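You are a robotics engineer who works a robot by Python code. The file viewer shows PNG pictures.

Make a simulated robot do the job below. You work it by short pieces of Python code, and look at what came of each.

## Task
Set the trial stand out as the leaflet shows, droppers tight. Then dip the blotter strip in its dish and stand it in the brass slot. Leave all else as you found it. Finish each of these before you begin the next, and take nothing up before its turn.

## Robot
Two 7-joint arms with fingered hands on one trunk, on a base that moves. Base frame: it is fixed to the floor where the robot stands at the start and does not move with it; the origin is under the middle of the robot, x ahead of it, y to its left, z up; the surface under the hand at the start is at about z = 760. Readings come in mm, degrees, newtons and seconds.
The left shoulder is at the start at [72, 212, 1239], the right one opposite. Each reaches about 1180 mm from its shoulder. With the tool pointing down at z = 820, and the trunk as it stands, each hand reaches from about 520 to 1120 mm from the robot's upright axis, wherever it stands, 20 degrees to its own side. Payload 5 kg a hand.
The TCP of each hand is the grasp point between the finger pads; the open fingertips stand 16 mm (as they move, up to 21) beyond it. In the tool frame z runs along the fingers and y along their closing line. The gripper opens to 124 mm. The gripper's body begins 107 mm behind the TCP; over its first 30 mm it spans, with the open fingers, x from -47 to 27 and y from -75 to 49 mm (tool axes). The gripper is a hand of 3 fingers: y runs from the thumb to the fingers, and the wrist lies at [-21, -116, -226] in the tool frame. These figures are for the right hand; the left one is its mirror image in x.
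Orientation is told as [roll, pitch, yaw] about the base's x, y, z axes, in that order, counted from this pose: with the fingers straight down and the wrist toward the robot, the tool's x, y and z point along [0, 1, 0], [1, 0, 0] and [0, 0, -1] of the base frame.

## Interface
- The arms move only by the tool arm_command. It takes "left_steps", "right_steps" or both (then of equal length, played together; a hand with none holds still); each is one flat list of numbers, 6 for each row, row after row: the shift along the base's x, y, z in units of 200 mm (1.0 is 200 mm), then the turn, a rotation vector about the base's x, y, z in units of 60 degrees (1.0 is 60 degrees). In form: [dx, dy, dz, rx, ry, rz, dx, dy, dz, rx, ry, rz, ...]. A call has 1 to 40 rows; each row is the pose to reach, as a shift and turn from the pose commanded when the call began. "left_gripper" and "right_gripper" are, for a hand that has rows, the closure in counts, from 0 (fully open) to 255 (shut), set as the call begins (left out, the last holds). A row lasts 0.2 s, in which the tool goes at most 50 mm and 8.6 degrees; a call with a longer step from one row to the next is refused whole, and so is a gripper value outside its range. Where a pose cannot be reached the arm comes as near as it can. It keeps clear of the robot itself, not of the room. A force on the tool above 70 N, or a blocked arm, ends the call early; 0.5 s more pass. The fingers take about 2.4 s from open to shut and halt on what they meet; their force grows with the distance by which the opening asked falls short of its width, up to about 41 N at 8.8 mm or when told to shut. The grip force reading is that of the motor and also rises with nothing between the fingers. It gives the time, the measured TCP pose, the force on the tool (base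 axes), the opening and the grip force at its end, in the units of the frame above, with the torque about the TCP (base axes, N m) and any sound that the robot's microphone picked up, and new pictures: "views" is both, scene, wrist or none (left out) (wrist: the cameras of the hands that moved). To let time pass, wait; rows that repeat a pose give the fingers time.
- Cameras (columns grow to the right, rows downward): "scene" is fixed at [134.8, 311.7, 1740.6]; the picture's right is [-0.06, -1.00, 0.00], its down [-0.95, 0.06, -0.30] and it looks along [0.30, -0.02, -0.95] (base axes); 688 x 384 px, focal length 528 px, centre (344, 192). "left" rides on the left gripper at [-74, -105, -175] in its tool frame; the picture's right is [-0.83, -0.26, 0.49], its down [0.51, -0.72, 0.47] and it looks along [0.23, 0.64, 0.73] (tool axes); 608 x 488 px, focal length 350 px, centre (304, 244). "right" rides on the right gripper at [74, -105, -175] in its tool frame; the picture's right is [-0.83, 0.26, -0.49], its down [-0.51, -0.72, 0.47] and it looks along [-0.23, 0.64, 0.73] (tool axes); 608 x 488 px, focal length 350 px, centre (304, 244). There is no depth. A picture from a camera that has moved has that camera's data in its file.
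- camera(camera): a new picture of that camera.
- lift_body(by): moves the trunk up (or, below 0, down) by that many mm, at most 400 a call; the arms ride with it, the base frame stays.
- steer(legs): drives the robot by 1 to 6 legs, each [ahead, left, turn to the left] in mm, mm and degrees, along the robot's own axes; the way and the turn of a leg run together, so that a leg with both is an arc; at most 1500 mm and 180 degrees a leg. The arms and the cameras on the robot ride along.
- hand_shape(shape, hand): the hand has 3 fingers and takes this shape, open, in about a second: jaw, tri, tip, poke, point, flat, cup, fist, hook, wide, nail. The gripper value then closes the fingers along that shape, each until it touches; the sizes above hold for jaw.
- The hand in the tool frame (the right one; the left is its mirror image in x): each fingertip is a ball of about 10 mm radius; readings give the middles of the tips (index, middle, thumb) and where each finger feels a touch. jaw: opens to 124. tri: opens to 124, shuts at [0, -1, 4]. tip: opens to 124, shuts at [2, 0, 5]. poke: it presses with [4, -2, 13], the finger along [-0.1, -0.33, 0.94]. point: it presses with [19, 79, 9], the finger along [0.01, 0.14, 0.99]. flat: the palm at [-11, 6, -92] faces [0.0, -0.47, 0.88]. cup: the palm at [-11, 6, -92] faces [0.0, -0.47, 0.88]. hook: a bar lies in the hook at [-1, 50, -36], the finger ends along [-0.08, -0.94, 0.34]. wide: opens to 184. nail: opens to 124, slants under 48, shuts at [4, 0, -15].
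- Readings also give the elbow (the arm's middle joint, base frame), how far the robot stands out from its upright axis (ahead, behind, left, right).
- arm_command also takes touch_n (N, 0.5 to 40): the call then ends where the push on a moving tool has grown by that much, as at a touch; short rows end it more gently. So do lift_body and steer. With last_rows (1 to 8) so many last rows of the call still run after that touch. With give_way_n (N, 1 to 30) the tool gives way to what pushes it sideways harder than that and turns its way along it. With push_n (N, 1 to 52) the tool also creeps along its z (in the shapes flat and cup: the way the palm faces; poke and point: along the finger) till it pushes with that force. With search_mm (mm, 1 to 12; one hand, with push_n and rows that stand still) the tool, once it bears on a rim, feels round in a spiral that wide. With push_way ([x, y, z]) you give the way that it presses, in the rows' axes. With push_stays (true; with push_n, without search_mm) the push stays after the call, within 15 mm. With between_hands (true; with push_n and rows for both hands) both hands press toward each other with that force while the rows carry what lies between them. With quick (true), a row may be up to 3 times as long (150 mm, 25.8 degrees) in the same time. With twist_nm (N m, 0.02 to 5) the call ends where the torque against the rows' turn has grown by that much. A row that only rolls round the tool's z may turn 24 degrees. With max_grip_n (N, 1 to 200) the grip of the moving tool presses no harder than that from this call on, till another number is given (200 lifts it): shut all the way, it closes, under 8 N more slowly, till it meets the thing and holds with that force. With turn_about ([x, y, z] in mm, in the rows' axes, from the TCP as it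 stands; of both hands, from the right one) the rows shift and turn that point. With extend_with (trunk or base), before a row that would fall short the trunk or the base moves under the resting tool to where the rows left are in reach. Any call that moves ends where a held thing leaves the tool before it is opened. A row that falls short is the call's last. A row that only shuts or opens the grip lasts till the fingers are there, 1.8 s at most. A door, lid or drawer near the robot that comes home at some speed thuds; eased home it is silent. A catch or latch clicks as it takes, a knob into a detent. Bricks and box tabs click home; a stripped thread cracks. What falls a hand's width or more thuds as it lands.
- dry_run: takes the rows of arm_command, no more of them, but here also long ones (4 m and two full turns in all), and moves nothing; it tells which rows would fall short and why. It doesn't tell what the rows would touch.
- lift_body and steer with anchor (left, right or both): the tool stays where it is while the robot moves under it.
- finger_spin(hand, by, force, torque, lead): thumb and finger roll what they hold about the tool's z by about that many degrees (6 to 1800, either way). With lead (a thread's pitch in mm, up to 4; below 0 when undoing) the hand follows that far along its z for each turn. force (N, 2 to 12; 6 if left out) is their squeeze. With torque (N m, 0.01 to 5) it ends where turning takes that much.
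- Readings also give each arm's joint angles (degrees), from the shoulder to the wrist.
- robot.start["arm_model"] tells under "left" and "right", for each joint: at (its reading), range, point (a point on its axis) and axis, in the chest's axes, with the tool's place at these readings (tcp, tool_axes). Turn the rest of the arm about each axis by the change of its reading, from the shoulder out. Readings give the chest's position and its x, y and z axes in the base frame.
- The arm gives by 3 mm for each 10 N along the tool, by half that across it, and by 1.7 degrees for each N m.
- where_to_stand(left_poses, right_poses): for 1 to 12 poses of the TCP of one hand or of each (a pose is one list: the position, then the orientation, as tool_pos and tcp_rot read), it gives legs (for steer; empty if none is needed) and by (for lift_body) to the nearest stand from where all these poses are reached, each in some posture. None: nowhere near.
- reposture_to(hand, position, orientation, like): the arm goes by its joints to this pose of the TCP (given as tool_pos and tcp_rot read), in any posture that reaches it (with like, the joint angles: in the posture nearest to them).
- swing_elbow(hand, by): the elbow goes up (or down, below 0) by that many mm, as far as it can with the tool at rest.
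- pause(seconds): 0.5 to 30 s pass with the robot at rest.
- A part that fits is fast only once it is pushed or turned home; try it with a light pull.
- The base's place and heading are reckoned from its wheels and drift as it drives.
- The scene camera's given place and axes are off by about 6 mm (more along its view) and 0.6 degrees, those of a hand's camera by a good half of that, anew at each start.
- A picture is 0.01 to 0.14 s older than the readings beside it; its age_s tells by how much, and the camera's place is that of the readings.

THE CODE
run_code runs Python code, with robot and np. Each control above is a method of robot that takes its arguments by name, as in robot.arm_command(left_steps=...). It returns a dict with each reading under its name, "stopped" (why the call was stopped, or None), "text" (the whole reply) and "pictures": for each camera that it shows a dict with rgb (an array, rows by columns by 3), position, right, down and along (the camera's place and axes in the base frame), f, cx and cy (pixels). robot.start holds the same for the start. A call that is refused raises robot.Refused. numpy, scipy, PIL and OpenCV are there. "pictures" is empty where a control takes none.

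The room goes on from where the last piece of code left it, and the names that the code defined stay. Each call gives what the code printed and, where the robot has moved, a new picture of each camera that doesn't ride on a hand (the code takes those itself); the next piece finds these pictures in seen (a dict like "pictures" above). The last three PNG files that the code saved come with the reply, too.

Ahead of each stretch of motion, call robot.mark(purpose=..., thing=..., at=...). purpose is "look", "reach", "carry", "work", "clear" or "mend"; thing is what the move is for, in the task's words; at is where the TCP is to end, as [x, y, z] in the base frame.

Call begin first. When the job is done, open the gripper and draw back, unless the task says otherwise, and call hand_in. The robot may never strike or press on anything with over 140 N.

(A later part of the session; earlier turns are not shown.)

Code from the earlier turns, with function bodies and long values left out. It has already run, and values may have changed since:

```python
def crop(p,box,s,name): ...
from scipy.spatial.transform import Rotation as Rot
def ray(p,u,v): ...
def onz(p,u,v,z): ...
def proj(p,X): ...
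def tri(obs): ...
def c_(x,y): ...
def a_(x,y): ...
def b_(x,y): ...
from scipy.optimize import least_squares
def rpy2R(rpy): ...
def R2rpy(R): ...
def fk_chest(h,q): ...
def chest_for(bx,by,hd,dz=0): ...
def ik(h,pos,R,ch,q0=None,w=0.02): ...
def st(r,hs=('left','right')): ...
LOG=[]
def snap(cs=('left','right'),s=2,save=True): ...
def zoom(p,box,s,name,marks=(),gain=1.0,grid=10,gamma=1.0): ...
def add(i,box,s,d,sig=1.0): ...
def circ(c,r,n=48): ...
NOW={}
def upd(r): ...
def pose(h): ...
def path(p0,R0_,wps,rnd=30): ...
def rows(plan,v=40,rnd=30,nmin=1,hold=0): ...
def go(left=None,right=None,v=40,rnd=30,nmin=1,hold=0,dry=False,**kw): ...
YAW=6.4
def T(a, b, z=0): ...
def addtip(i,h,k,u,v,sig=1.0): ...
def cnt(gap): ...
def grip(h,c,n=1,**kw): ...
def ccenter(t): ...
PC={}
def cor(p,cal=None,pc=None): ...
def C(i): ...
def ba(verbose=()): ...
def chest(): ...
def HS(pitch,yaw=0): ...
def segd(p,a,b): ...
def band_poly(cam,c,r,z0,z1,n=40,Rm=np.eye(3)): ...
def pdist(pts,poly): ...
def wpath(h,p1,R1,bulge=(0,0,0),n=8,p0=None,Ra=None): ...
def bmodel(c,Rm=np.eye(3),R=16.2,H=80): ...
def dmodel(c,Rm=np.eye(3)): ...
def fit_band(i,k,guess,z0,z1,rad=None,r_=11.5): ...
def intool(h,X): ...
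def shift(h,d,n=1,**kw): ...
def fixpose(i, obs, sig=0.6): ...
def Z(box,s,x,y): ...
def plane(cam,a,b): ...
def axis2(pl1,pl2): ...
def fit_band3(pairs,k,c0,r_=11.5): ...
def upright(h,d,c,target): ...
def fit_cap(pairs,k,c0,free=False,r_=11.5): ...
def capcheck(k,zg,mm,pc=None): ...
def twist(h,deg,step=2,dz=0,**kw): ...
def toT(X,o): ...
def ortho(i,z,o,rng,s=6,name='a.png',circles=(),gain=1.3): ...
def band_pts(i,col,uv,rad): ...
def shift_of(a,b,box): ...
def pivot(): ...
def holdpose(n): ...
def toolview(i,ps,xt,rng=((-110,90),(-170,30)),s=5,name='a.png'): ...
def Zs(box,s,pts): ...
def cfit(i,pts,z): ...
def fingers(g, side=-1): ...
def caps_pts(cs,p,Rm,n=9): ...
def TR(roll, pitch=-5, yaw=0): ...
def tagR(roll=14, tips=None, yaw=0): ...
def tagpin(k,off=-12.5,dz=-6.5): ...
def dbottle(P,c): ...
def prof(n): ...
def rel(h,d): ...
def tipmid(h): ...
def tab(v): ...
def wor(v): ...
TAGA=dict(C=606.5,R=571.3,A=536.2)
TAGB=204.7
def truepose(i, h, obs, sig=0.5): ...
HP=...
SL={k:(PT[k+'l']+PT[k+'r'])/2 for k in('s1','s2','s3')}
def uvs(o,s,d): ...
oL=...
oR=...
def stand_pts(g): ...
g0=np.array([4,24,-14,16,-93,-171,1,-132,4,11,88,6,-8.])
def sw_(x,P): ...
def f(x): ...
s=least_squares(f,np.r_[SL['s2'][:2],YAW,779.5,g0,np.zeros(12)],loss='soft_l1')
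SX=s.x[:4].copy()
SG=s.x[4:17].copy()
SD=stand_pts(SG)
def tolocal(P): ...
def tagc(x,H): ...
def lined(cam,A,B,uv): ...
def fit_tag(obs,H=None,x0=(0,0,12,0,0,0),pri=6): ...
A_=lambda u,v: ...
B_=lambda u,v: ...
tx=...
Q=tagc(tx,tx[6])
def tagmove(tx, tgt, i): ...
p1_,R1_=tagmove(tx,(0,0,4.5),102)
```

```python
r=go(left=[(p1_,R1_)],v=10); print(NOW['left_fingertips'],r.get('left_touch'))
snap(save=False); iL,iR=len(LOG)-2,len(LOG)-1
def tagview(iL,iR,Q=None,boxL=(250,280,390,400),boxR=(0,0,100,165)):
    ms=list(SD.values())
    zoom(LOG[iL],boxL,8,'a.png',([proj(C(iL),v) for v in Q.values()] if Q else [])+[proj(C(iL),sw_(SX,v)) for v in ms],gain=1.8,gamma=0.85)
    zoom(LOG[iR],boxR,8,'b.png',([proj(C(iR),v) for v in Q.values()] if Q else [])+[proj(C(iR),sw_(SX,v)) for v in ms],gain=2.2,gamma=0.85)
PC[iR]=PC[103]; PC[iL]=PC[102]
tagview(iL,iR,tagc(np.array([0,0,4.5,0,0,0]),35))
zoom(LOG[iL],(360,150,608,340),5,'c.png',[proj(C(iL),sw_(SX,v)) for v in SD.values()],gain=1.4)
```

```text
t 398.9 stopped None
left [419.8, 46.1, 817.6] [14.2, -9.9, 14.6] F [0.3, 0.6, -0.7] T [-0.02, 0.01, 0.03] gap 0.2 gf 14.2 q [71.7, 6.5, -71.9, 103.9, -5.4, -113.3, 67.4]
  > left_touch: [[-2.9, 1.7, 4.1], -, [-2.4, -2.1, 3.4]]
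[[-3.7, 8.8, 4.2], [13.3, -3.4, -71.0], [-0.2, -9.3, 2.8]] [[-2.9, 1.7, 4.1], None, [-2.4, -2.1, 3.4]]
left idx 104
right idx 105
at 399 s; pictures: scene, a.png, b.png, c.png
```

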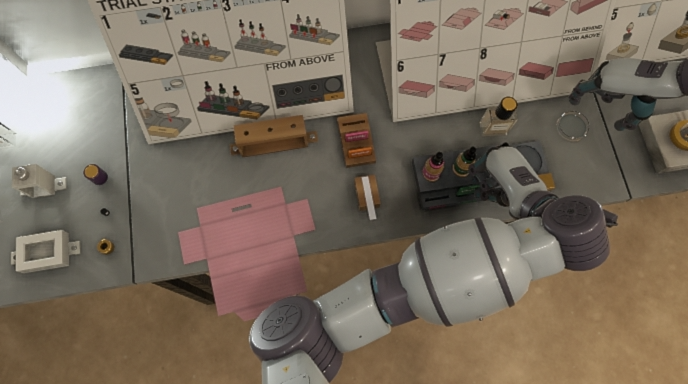

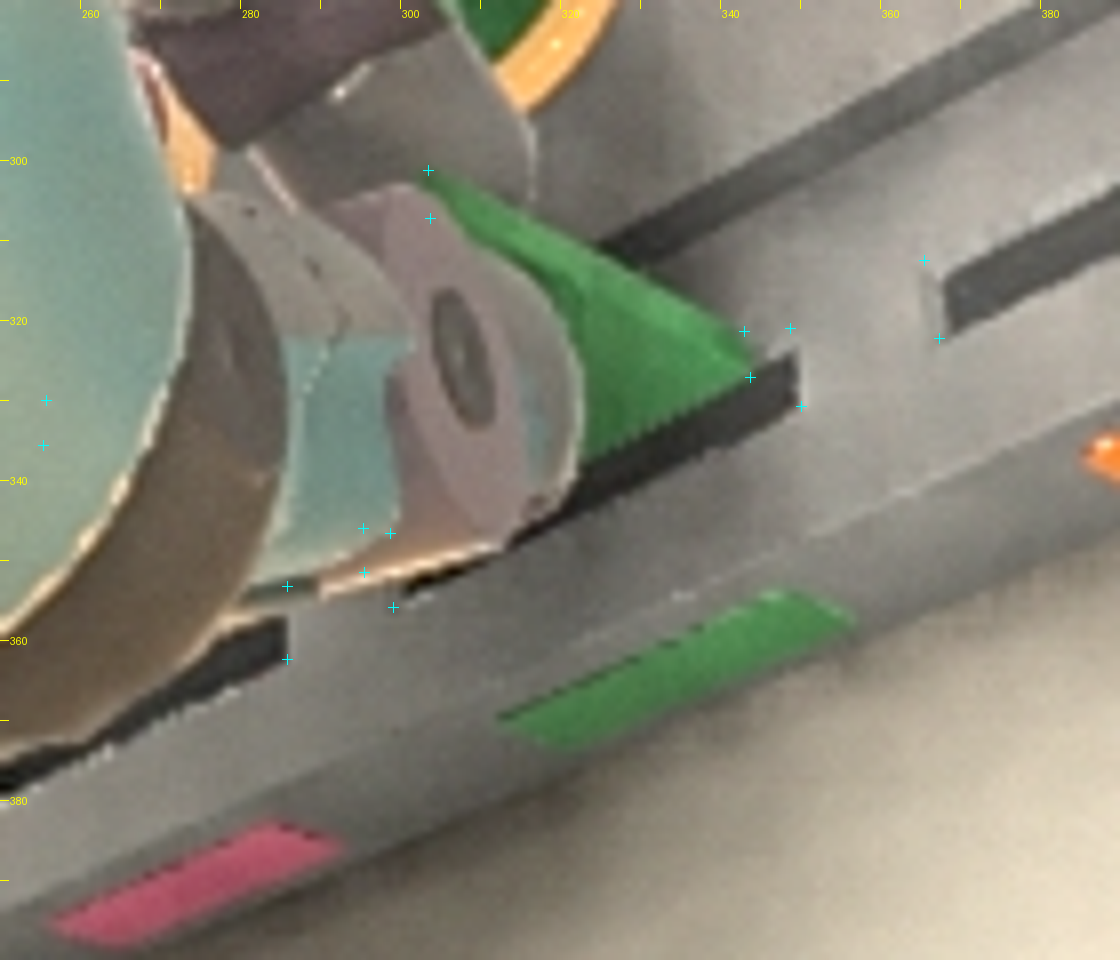

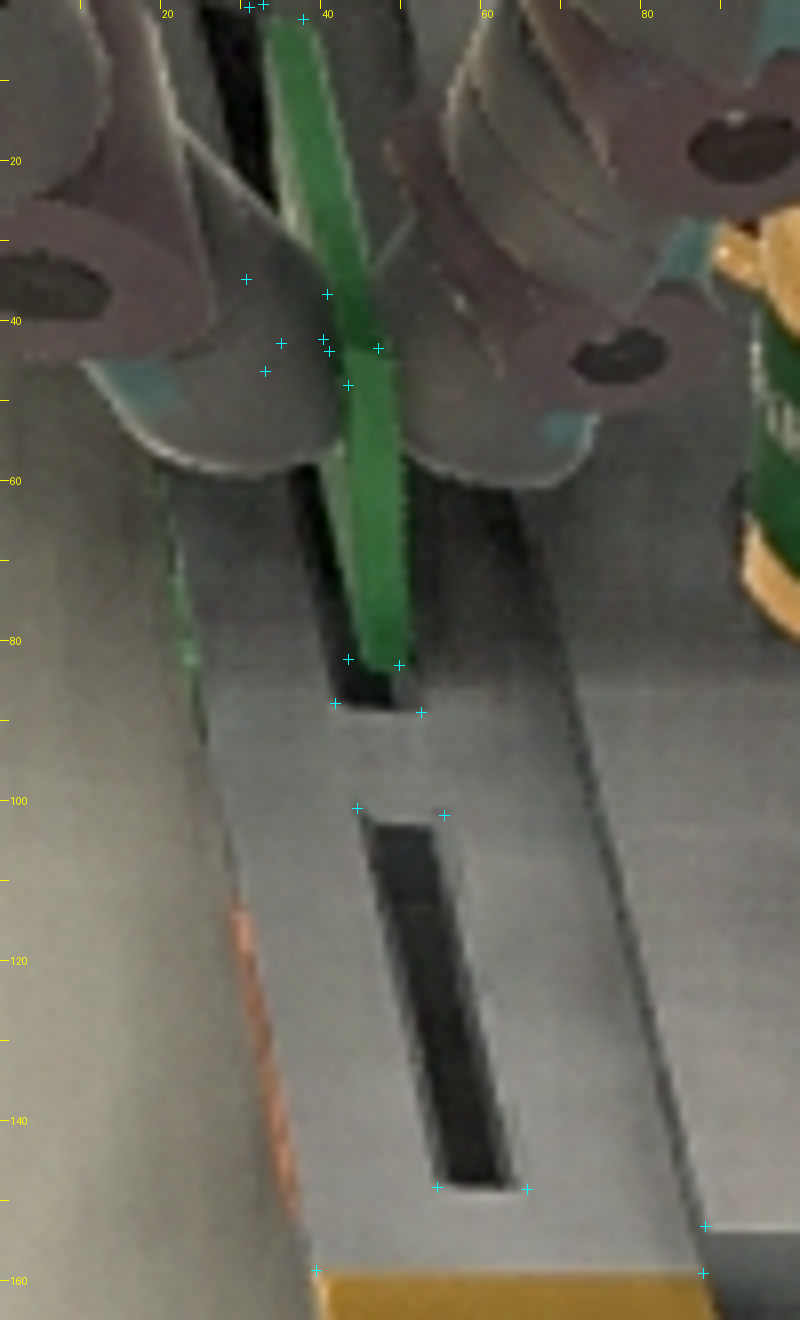

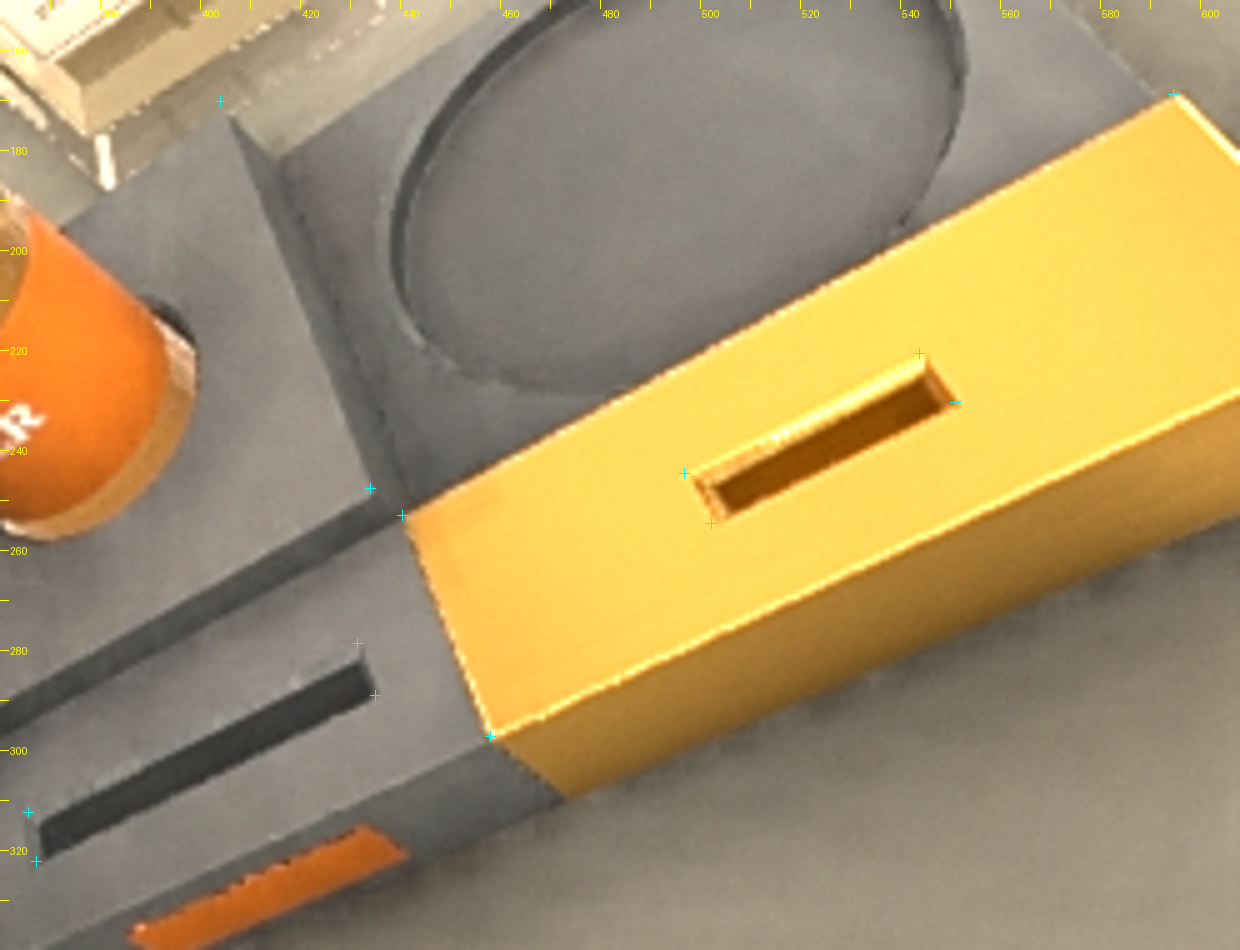

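```python
C_=lambda u,v:Zs((360,150),5,[(u,v)])[0]
def fixcam(i,obs,pri=(1.5,1.5,1.5,.25,.25,.25),x0=None):
    x0=np.zeros(6) if x0 is None else x0
    s=least_squares(lambda x:np.r_[np.concatenate([(proj(cor(LOG[i],pc=x),sw_(SX,SD[k]))-uv)/.5 for k,uv in obs.items()]),(x-x0)/pri],x0,loss='soft_l1'); PC[i]=s.x; print(i,s.x,np.round(s.fun[:-6]*.5,1))
fixcam(104,dict(bBL=C_(405,516),bFL=C_(492,738),bBR=C_(1176,96),s3FR=C_(376,692),qFR=C_(958,402),qFL=C_(718,523),s2FR=A_(803,405),s3FL=A_(945,338),s1FR=A_(289,655)))
tx=fit_tag([(104,'brt',A_(432,170)),(104,'brb',A_(748,333)),(104,'frb',A_(756,372)),(104,'frb-flb',A_(585,458)),(104,'brt-brb',A_(600,250)),
 (105,'flt',B_(262,24)),(105,'blt',B_(315,28)),(105,'frt',B_(343,345)),(105,'brt',B_(395,350)),(105,'frb',B_(362,668)),(105,'brb',B_(411,672)),(105,'frb-flb',B_(318,470))],x0=(0,0,4,0,0,0))
print(tolocal(pose('left')[0]+PC[104][:3]))
```

```text
104 [ 0.29  0.61 -0.3  -0.04 -0.01  0.05] [-0.1 -0.1  0.1 -0.6  0.1 -0.   0.5  0.5  0.   0.2 -0.7 -0.   0.2 -0.1 -0.3 -0.1  0.1  0.2]
tag bottom centre [0.99 0.97 2.81] rot(roll,pitch,yaw) [-0.61  0.22  0.4 ] H 35.17732956794753 sd [0.19 0.38 0.39 0.56 0.39 0.36 0.37] res [-0.1 -0.4  0.1 -0.6 -0.2  0.1  0.4 -0.3  0.1 -0.6  0.1  0.4 -0.4 -0.  -0.   0.5  0.1 -0.2  0.2  0.   0. ]
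[ -0.07 -12.4   37.69]
at 399 s; pictures: none, as the robot has not moved
```

```python
def swv(v): return Rot.from_euler('z',SX[2],degrees=True).apply(np.array(v,float))
def steps(h,ds,**kw):
    r=upd(robot.arm_command(**{h+'_steps':sum([rel(h,d) for d in ds],[])},**kw)); st(r,(h,)); print(r[h+'_fingertips'],r.get(h+'_touch'),[l for l in r['text'].split('\n') if 'sound' in l or 'heard' in l or 'went' in l or 'search' in l]); return r
z0=pose('left')[0][2]
r=steps('left',[swv([-1,-0.8,0])]+[swv([-1,-0.8,-z]) for z in np.arange(1.5,18.1,1.5)],touch_n=3)
print('sunk',z0-pose('left')[0][2])
snap(save=False); iL,iR=len(LOG)-2,len(LOG)-1; PC[iR]=PC[103]; PC[iL]=PC[104]
tagview(iL,iR,tagc(np.array([0,0,2.8-(z0-pose('left')[0][2]),0,0,0]),35))
```

```text
t 404.8 stopped stopped in row 13 (left hand): the force on the tool changed by as much as was asked; the commanded pose now lies on the row's line, as far along as the tool got
left [418.9, 45.4, 801.7] [14.2, -9.9, 14.5] F [0.0, -0.5, 0.8] T [0.01, 0.0, -0.01] gap 0.2 gf 13.7 q [70.7, 6.6, -72.3, 103.1, -6.3, -112.0, 67.8]
[[-3.7, 8.8, 4.2], [13.3, -3.4, -71.0], [-0.2, -9.3, 2.8]] [[-2.7, 1.7, 3.8], None, [-2.1, -2.2, 3.9]] []
sunk 15.899999999999977
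left idx 106
right idx 107
at 405 s; pictures: scene, a.png, b.png
```

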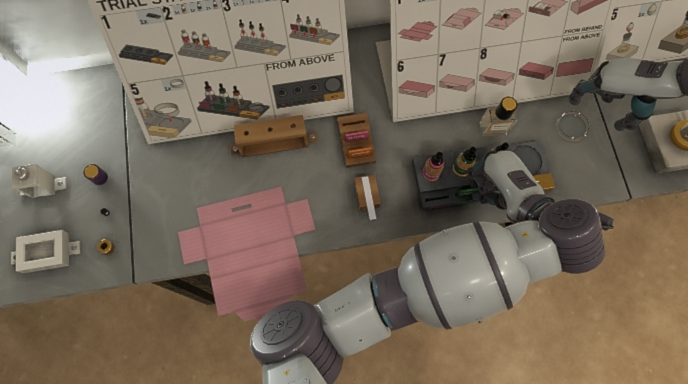

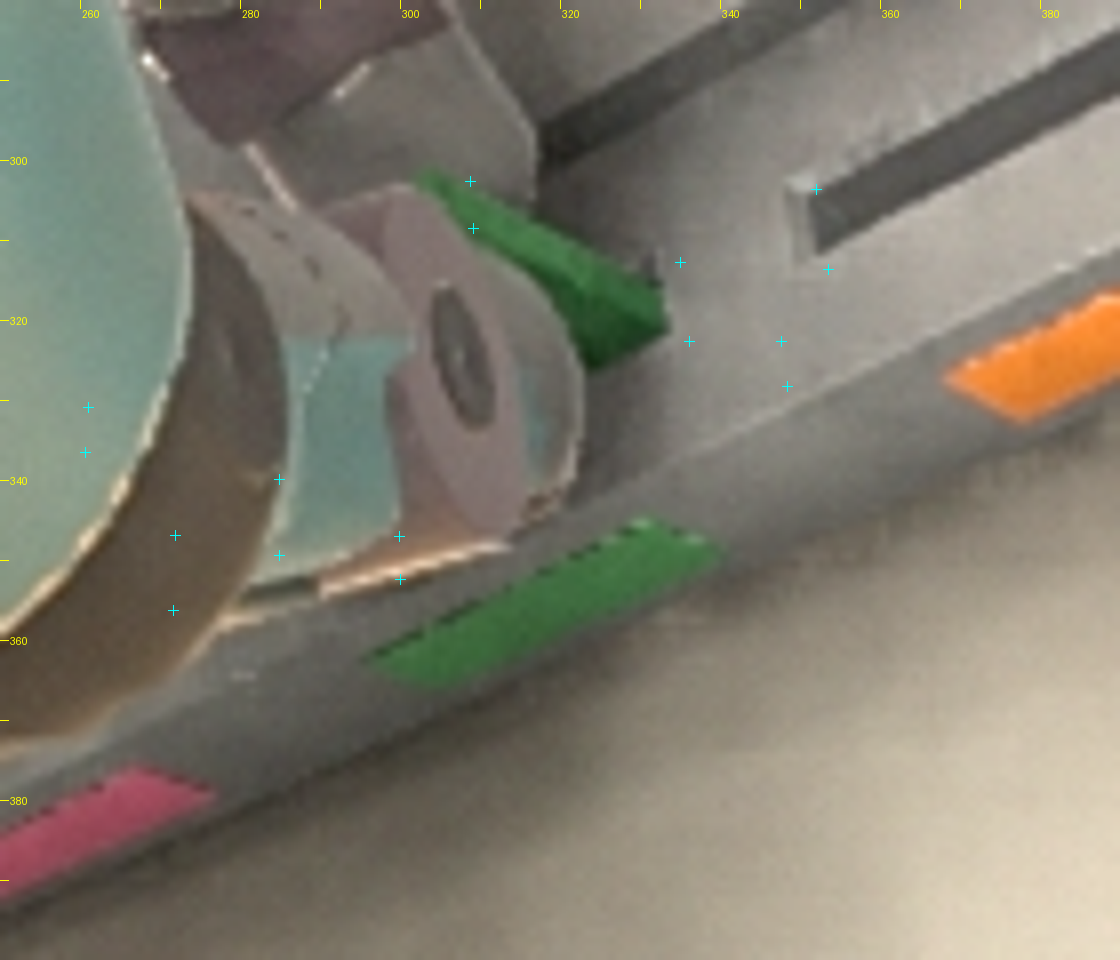

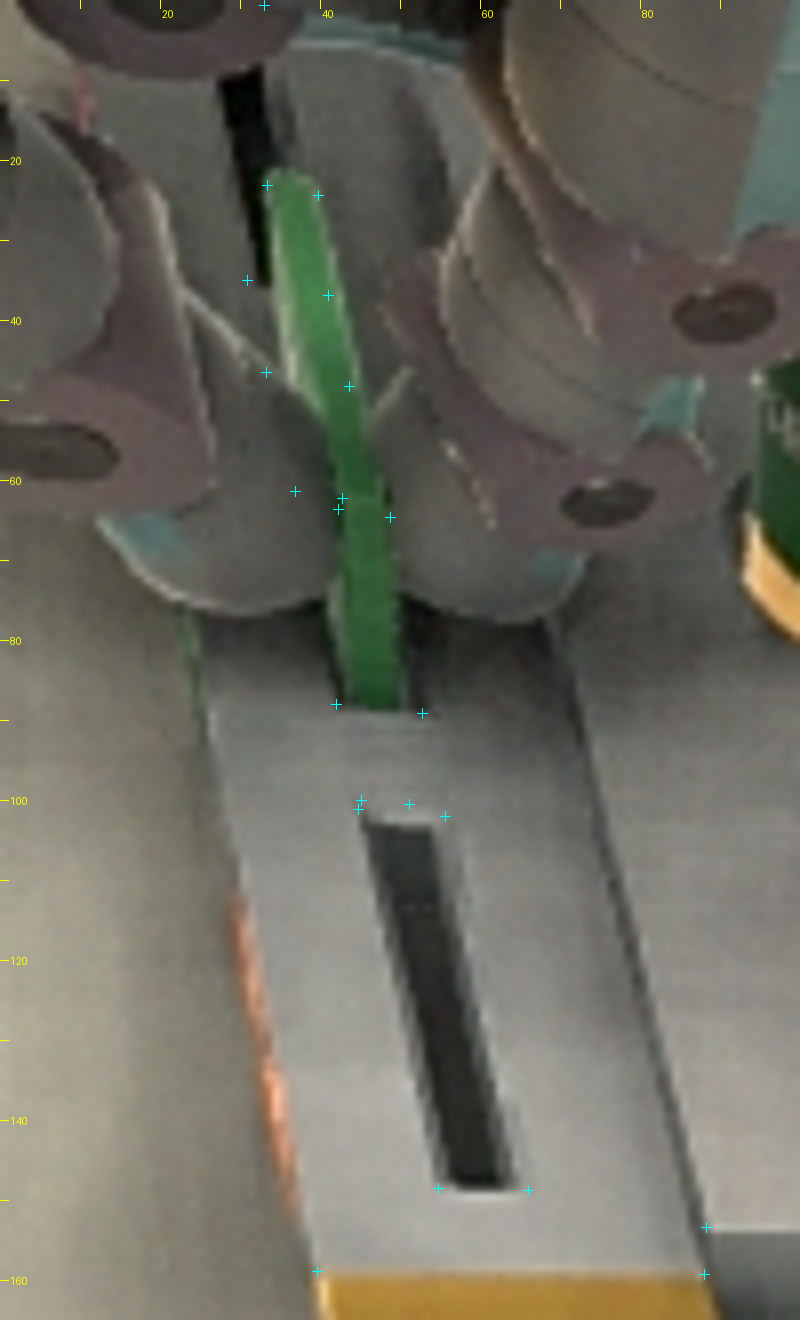

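```python
p,Rm=pose('left'); RT2=rpy2R((14.2,-10,14.6))
robot.mark(purpose='clear',thing='cedar name tag',at=[float(v) for v in p+swv([-2,0,24])])
r=steps('left',[(0,0,0),(0,0,0),swv([0,0,5]),swv([0,0,14]),swv([-2,0,24])],left_gripper=cnt(11))
snap(['right'],save=False); PC[len(LOG)-1]=PC[103]
zoom(LOG[-1],(0,0,100,165),8,'b.png',[proj(C(len(LOG)-1),v) for v in tagc(np.array([0,0,-12,0,0,0]),35.2).values()],gain=2.2,gamma=0.85)
MID=np.array([-2.0,-0.3,3.6])   # middle of the closed tips, left tool frame
def tagpick(k): return wor([TAGA[k],TAGB-12.5,795.5])-RT2@MID
pA=tagpick('A')
robot.mark(purpose='reach',thing='amber name tag',at=[float(v) for v in pA])
Lw=[(np.array([394,85,848.]),RT2),(np.array([400,225,858.]),RT2),(pA+[-8,-2,50],RT2),(pA+[0,0,25],RT2)]
r=go(left=Lw,v=42,rnd=45); print(NOW['left_fingertips'])
snap(['left'],save=True); i=len(LOG)-1
zoom(LOG[i],(260,220,400,400),7,'a.png',[proj(C(i),v) for v in HP.values()],gain=1.3)
```

```text
t 407.7 stopped None
left [416.7, 46.0, 823.1] [14.2, -9.9, 14.5] F [-0.5, -1.1, -0.5] T [-0.03, 0.0, 0.01] gap 11.8 gf 0.0 q [71.4, 6.3, -71.3, 104.7, -5.9, -114.1, 66.5]
[[-2.7, 14.7, 5.5], [12.9, -5.4, -57.1], [0.0, -16.3, 3.0]] None []
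right idx 108
t 410.7 stopped None
left [513.2, 251.5, 826.8] [14.6, -10.1, 14.6] F [0.5, 1.2, -0.2] T [-0.02, -0.03, 0.0] gap 11.9 gf 0.0 q [63.8, 18.9, -49.5, 105.1, -6.4, -97.9, 47.9]
[[-2.7, 14.7, 5.5], [12.9, -5.4, -57.1], [0.0, -16.3, 3.0]]
left idx 109
at 411 s; pictures: scene, b.png, left.png, a.png
```

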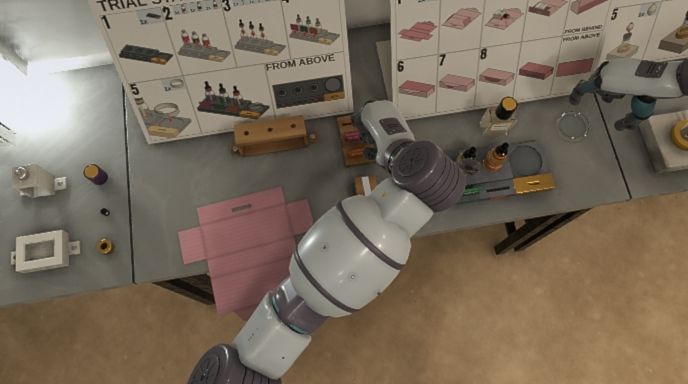

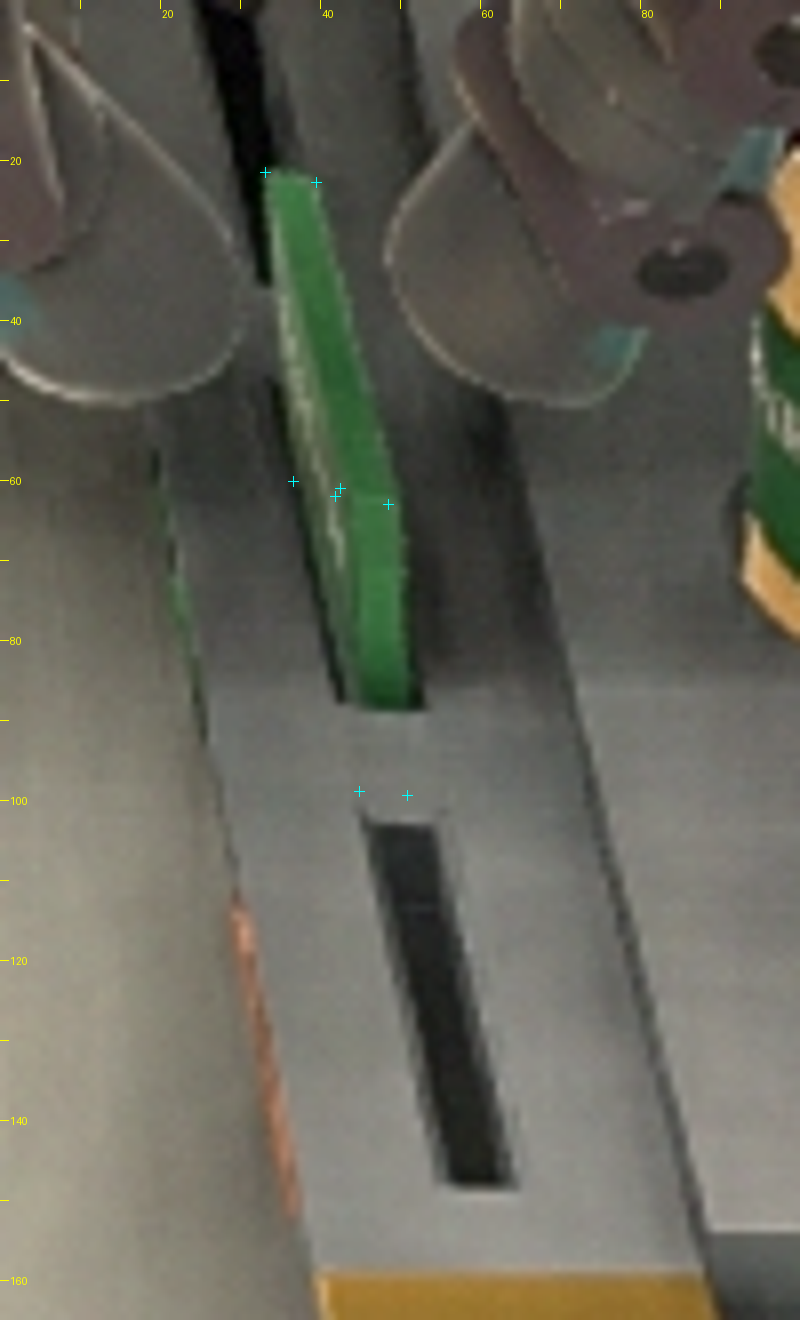

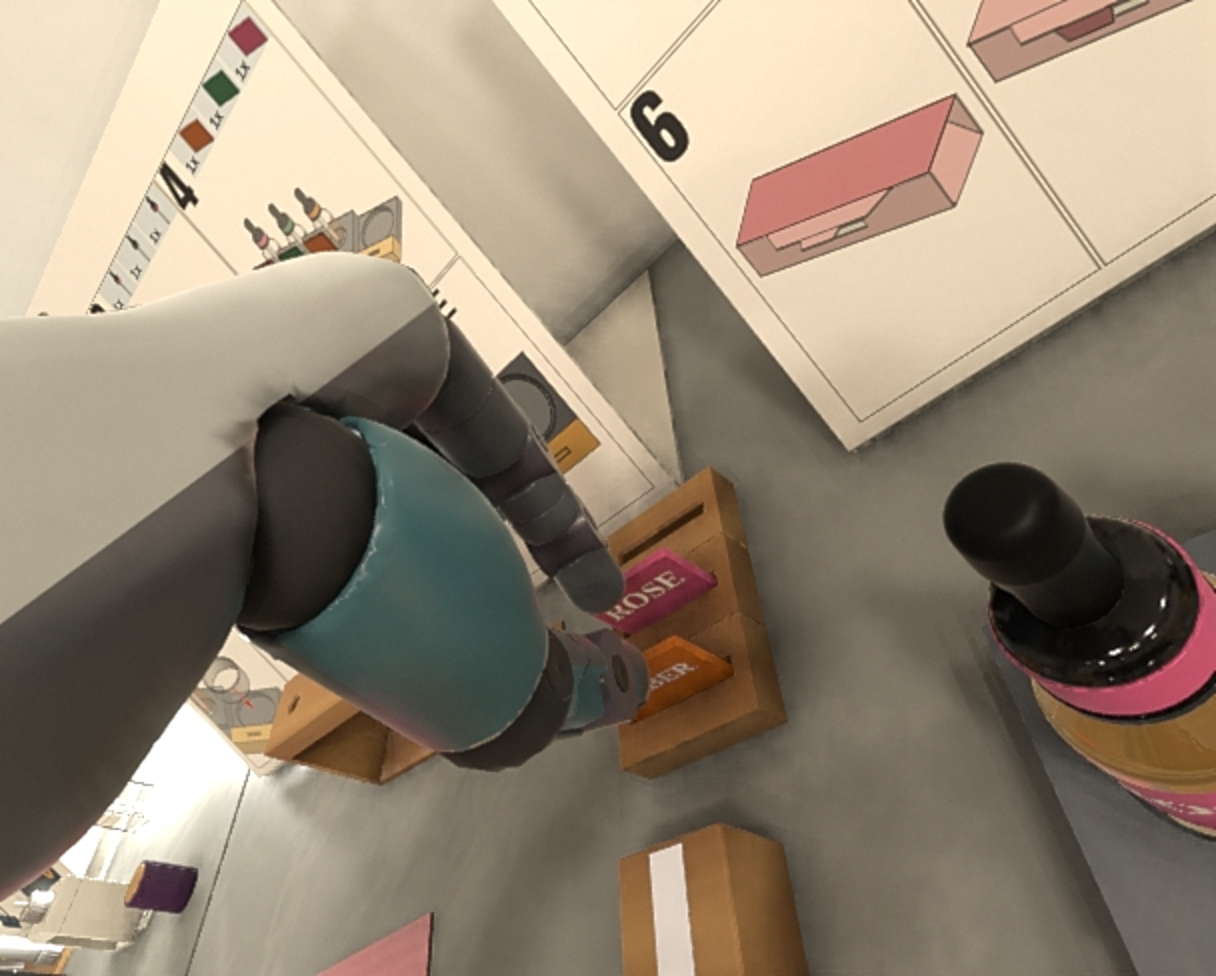

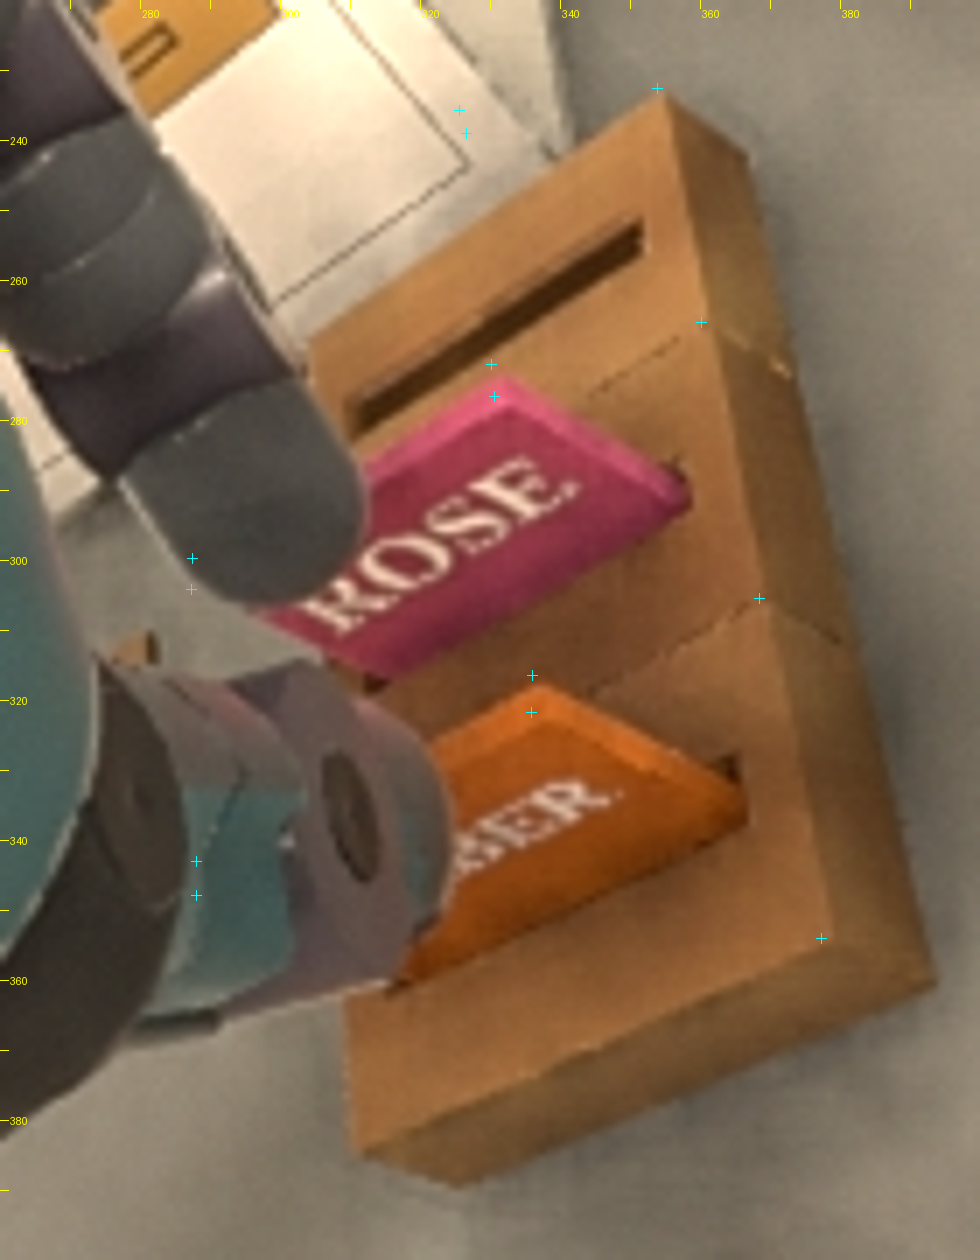

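```python
print(C(109)['position'])
ob=dict(br=(665,93),s1r=(709,328),s2r=(768,603),fr=(832,940),Rbr=(498,371),Rfr=(502,403),Abr=(541,682),Afr=(541,718))
c2,pt,Rq=truepose(109,'left',[(HP[k],Zs((260,220),7,[v])[0]) for k,v in ob.items()])
d=wor([TAGA['A'],TAGB-12.5,795.5])-(pt+Rq@MID); print(d)
p,Rm=pose('left')
r=go(left=[(p+[d[0],d[1],-8],Rm),(p+d,Rm)],v=8,touch_n=3)
snap(['left'],save=False); i=len(LOG)-1
zoom(LOG[i],(260,200,400,380),7,'a.png',[proj(C(i),v) for v in HP.values()],gain=1.3)
```

```text
[415.24 109.69 950.91]
corr [ 0.06 -0.05  0.99  0.07  0.01 -0.04] res [-0.2  0.1 -0.1 -0.1 -0.   0.1 -0.2  0.5  0.2 -0.1  0.2 -0.2  0.1 -0.1 -0.1 -0. ] tcp err [0.1 0.  1.2]
[ -2.54   0.11 -28.47]
t 414.9 stopped None
left [509.9, 249.7, 799.6] [14.6, -10.1, 14.6] F [1.2, -0.1, 0.1] T [0.0, 0.03, 0.0] gap 11.9 gf 0.0 q [62.2, 19.4, -50.5, 104.1, -7.4, -95.6, 49.5]
left idx 110
at 415 s; pictures: scene, a.png
```

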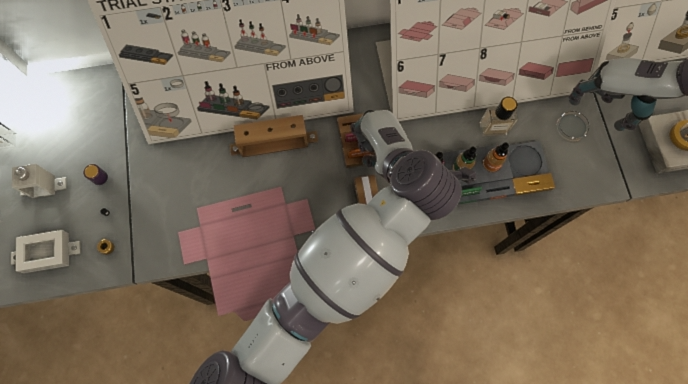

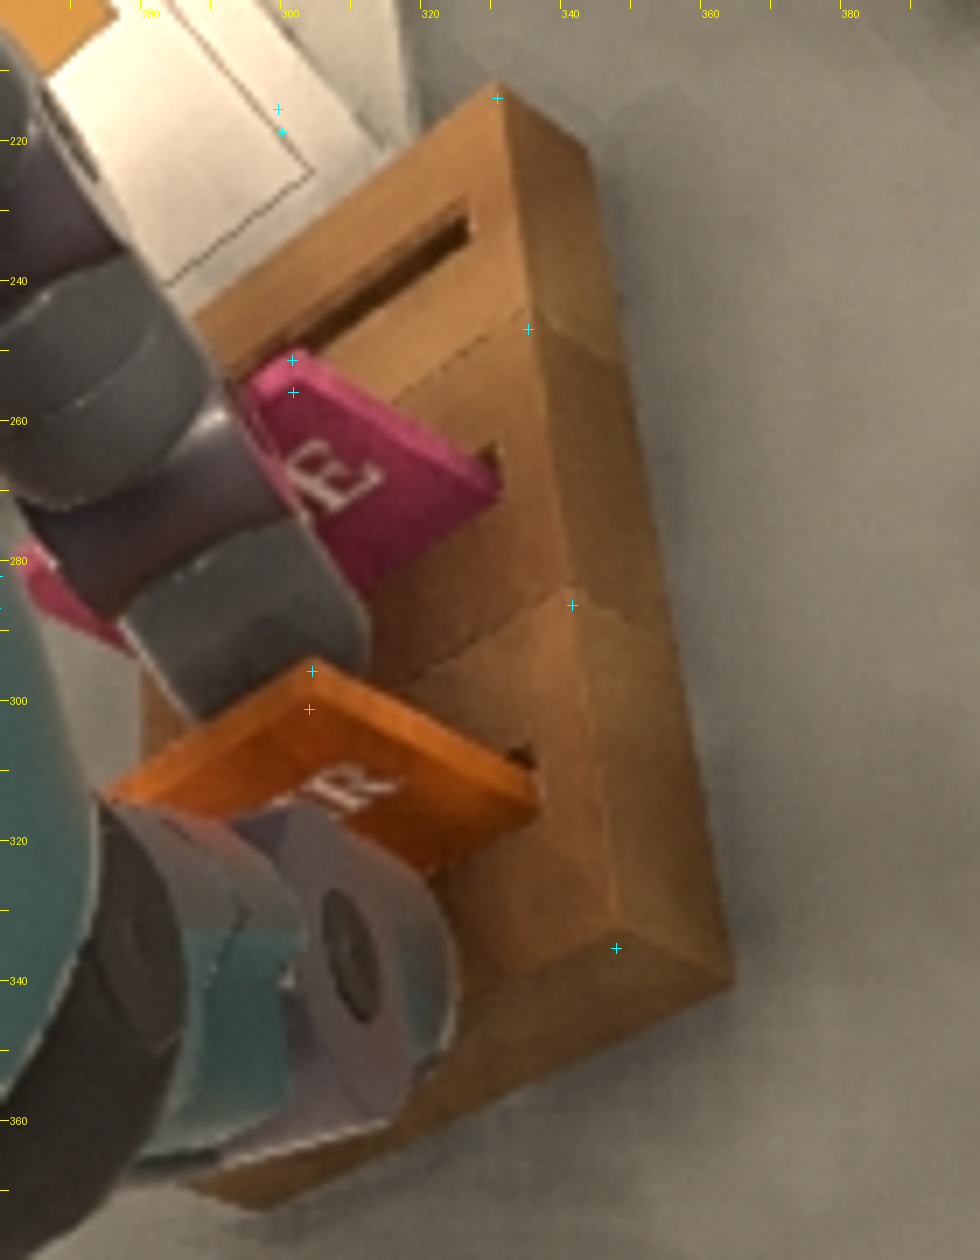

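```python
ob=dict(br=(499,80),s1r=(531,312),s2r=(574,587),fr=(617,927),Rbr=(301,345),Rfr=(303,378),Abr=(316,655),Afr=(316,695))
c2,pt,Rq=truepose(110,'left',[(HP[k],Zs((260,200),7,[v])[0]) for k,v in ob.items()])
d=wor([TAGA['A'],TAGB-12.5,795.5])-(pt+Rq@MID); print(d,tab(d))
# cedar tag as it sat in the hand (tool frame), for comparison
pc_,Rc_=np.array([419.8,46.1,817.6])+PC[104][:3],rpy2R((14.2,-9.9,14.6))
Qc=tagc(tx,tx[6]); INH={k:Rc_.T@(v-pc_) for k,v in Qc.items()}
d2=(HP['Abr']+HP['Afr'])/2-(pt+Rq@((INH['brt']+INH['frt'])/2)); print(tab(d2))
dd=(d+d2)/2
r=shift('left',dd,n=4,left_gripper=255,max_grip_n=14)
snap(['left'],save=False); i=len(LOG)-1
zoom(LOG[i],(260,200,400,380),7,'a.png',[proj(C(i),pose('left')[0]+pose('left')[1]@v) for v in INH.values()],gain=1.3)
```

```text
corr [-0.99  0.11  0.46  0.01  0.18  0.12] res [ 0.2  0.6  0.1  0.3  0.2  0.1  0.4  0.2 -0.6 -0.  -0.7 -0.3  0.2 -0.2 -0.3 -0.6] tcp err [-1.7  0.3  0.2]
[ 2.59  1.62 -0.28] [ 2.75  1.33 -0.28]
[ 2.15 -1.17  1.78]
t 418.7 stopped None
left [510.5, 251.9, 799.4] [14.6, -10.1, 14.6] F [-1.0, 0.2, -0.6] T [0.0, -0.01, 0.0] gap 1.5 gf 13.8 q [62.4, 19.4, -50.4, 103.9, -7.3, -95.5, 49.4]
[[-2.8, 8.9, 5.0], [13.0, -4.1, -62.7], [-1.2, -8.8, 3.1]] [[-1.4, 3.0, 3.9], None, [-1.7, -1.3, 3.9]] []
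left idx 111
at 419 s; pictures: scene, a.png
```

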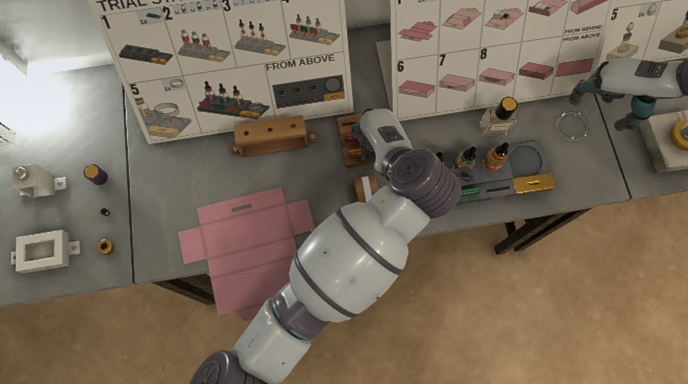

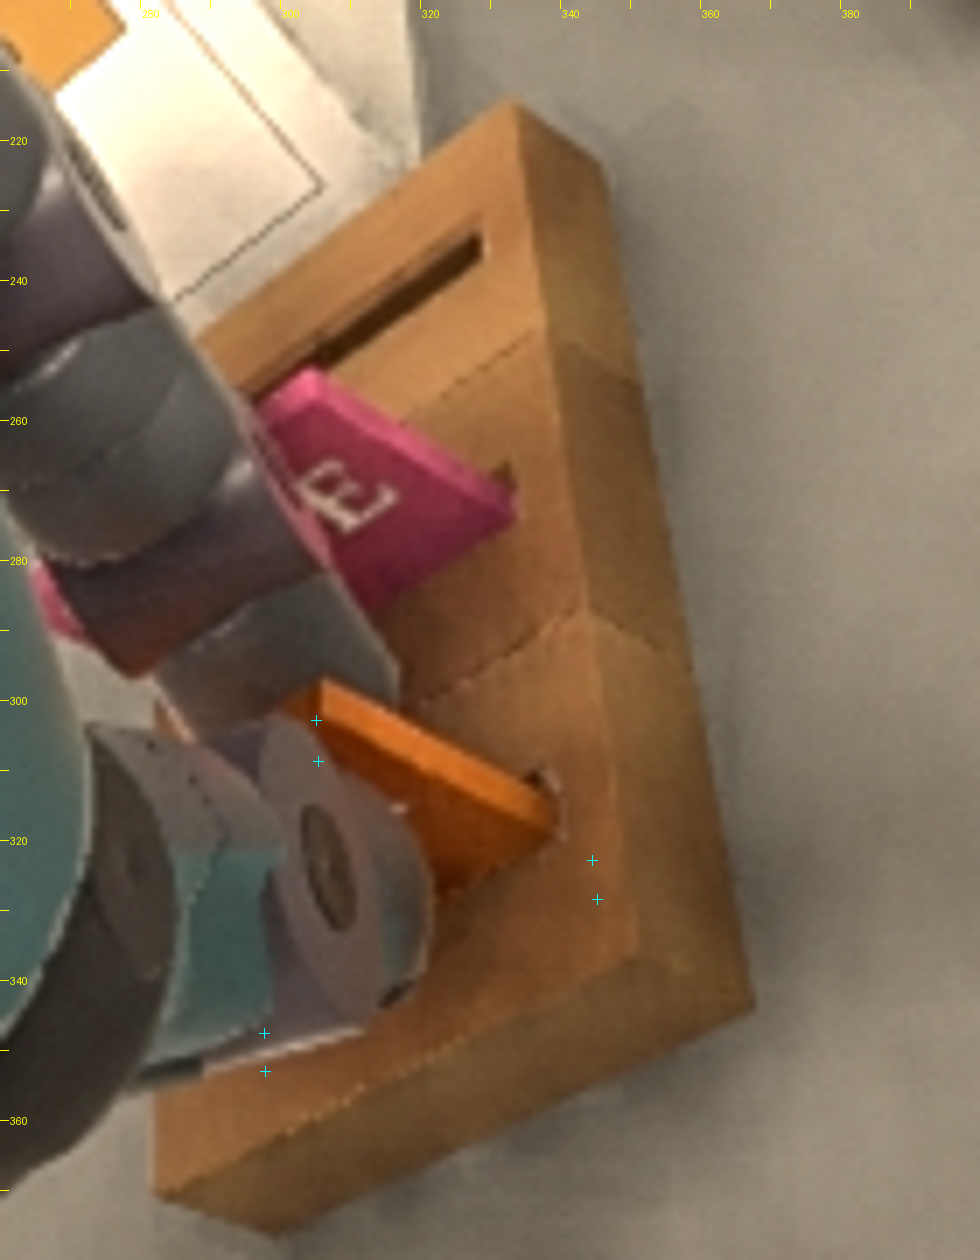

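```python
p,Rm=pose('left')
hov=sw_(SX,np.array([-2.5,-60-12,42.0]))
robot.mark(purpose='carry',thing='amber name tag',at=[float(v) for v in hov+[1,0,-20]])
Lw=[(p+[0,0,56],Rm),(np.array([398,230,858.]),Rm),(np.array([398,5,850.]),Rm),(hov+[-3,0,14],Rm),(hov,Rm)]
f_,l_=path(p,Rm,Lw,40); w=99
for t in np.linspace(0,l_,80):
    p_,R_=f_(t); P,Rr=caps_pts(fingers(0),p_,R_); w=min(w,min((dbottle(P,sw_(SX,np.array([51.3,b,0])))-Rr).min() for b in(60,0,-60)))
print('min clear',w)
print(ik('left',np.array([398,5,850.]),Rm,chest(),np.array([71.7, 6.5, -71.9, 103.9, -5.4, -113.3, 67.4]))[:2])
go(left=Lw,v=34,rnd=40,dry=True)
```

```text
min clear 11.391417816970726
(array([  59.81,   -4.26,  -60.7 ,  104.31,  -24.89, -115.  ,   50.39]), np.float64(0.012754393251578637))
every row is in reach
left fingertips at the last pose, as now bent (base frame): [[435.0, -14.0, 817.0], [411.0, -22.0, 891.0], [417.0, -15.0, 817.0]]
at 420 s; pictures: scene
```

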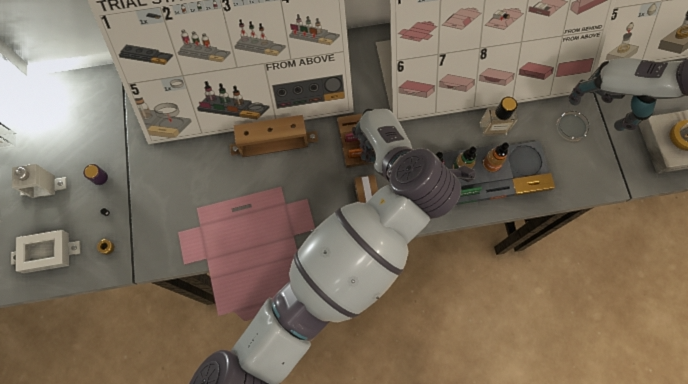

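```python
r=go(left=Lw,v=34,rnd=40); print(NOW['left_fingertips'],NOW['left_elbow'])
snap(save=False); iL,iR=len(LOG)-2,len(LOG)-1; PC[iR]=PC[103]
tagview(iL,iR,tagc(np.array([0,-60,7,0,0,0]),35.2),boxR=(10,40,110,200))
zoom(LOG[iL],(360,150,608,340),5,'c.png',[proj(C(iL),sw_(SX,v)) for v in SD.values()],gain=1.4)
```

```text
t 425.7 stopped None
left [423.1, -15.3, 822.3] [14.7, -10.2, 14.5] F [0.4, -0.1, -0.7] T [-0.02, 0.0, 0.02] gap 0.0 gf 15.0 q [66.6, -2.9, -67.3, 97.5, -15.5, -113.1, 60.6]
  > left_touch: [[-2.3, 0.8, 3.7], -, [-2.4, -1.6, 3.8]]
[[-2.8, 8.9, 5.0], [12.4, -2.1, -71.2], [-1.4, -9.8, 3.4]] [128.6, 305.7, 880.5]
left idx 112
right idx 113
at 426 s; pictures: scene, a.png, b.png, c.png
```

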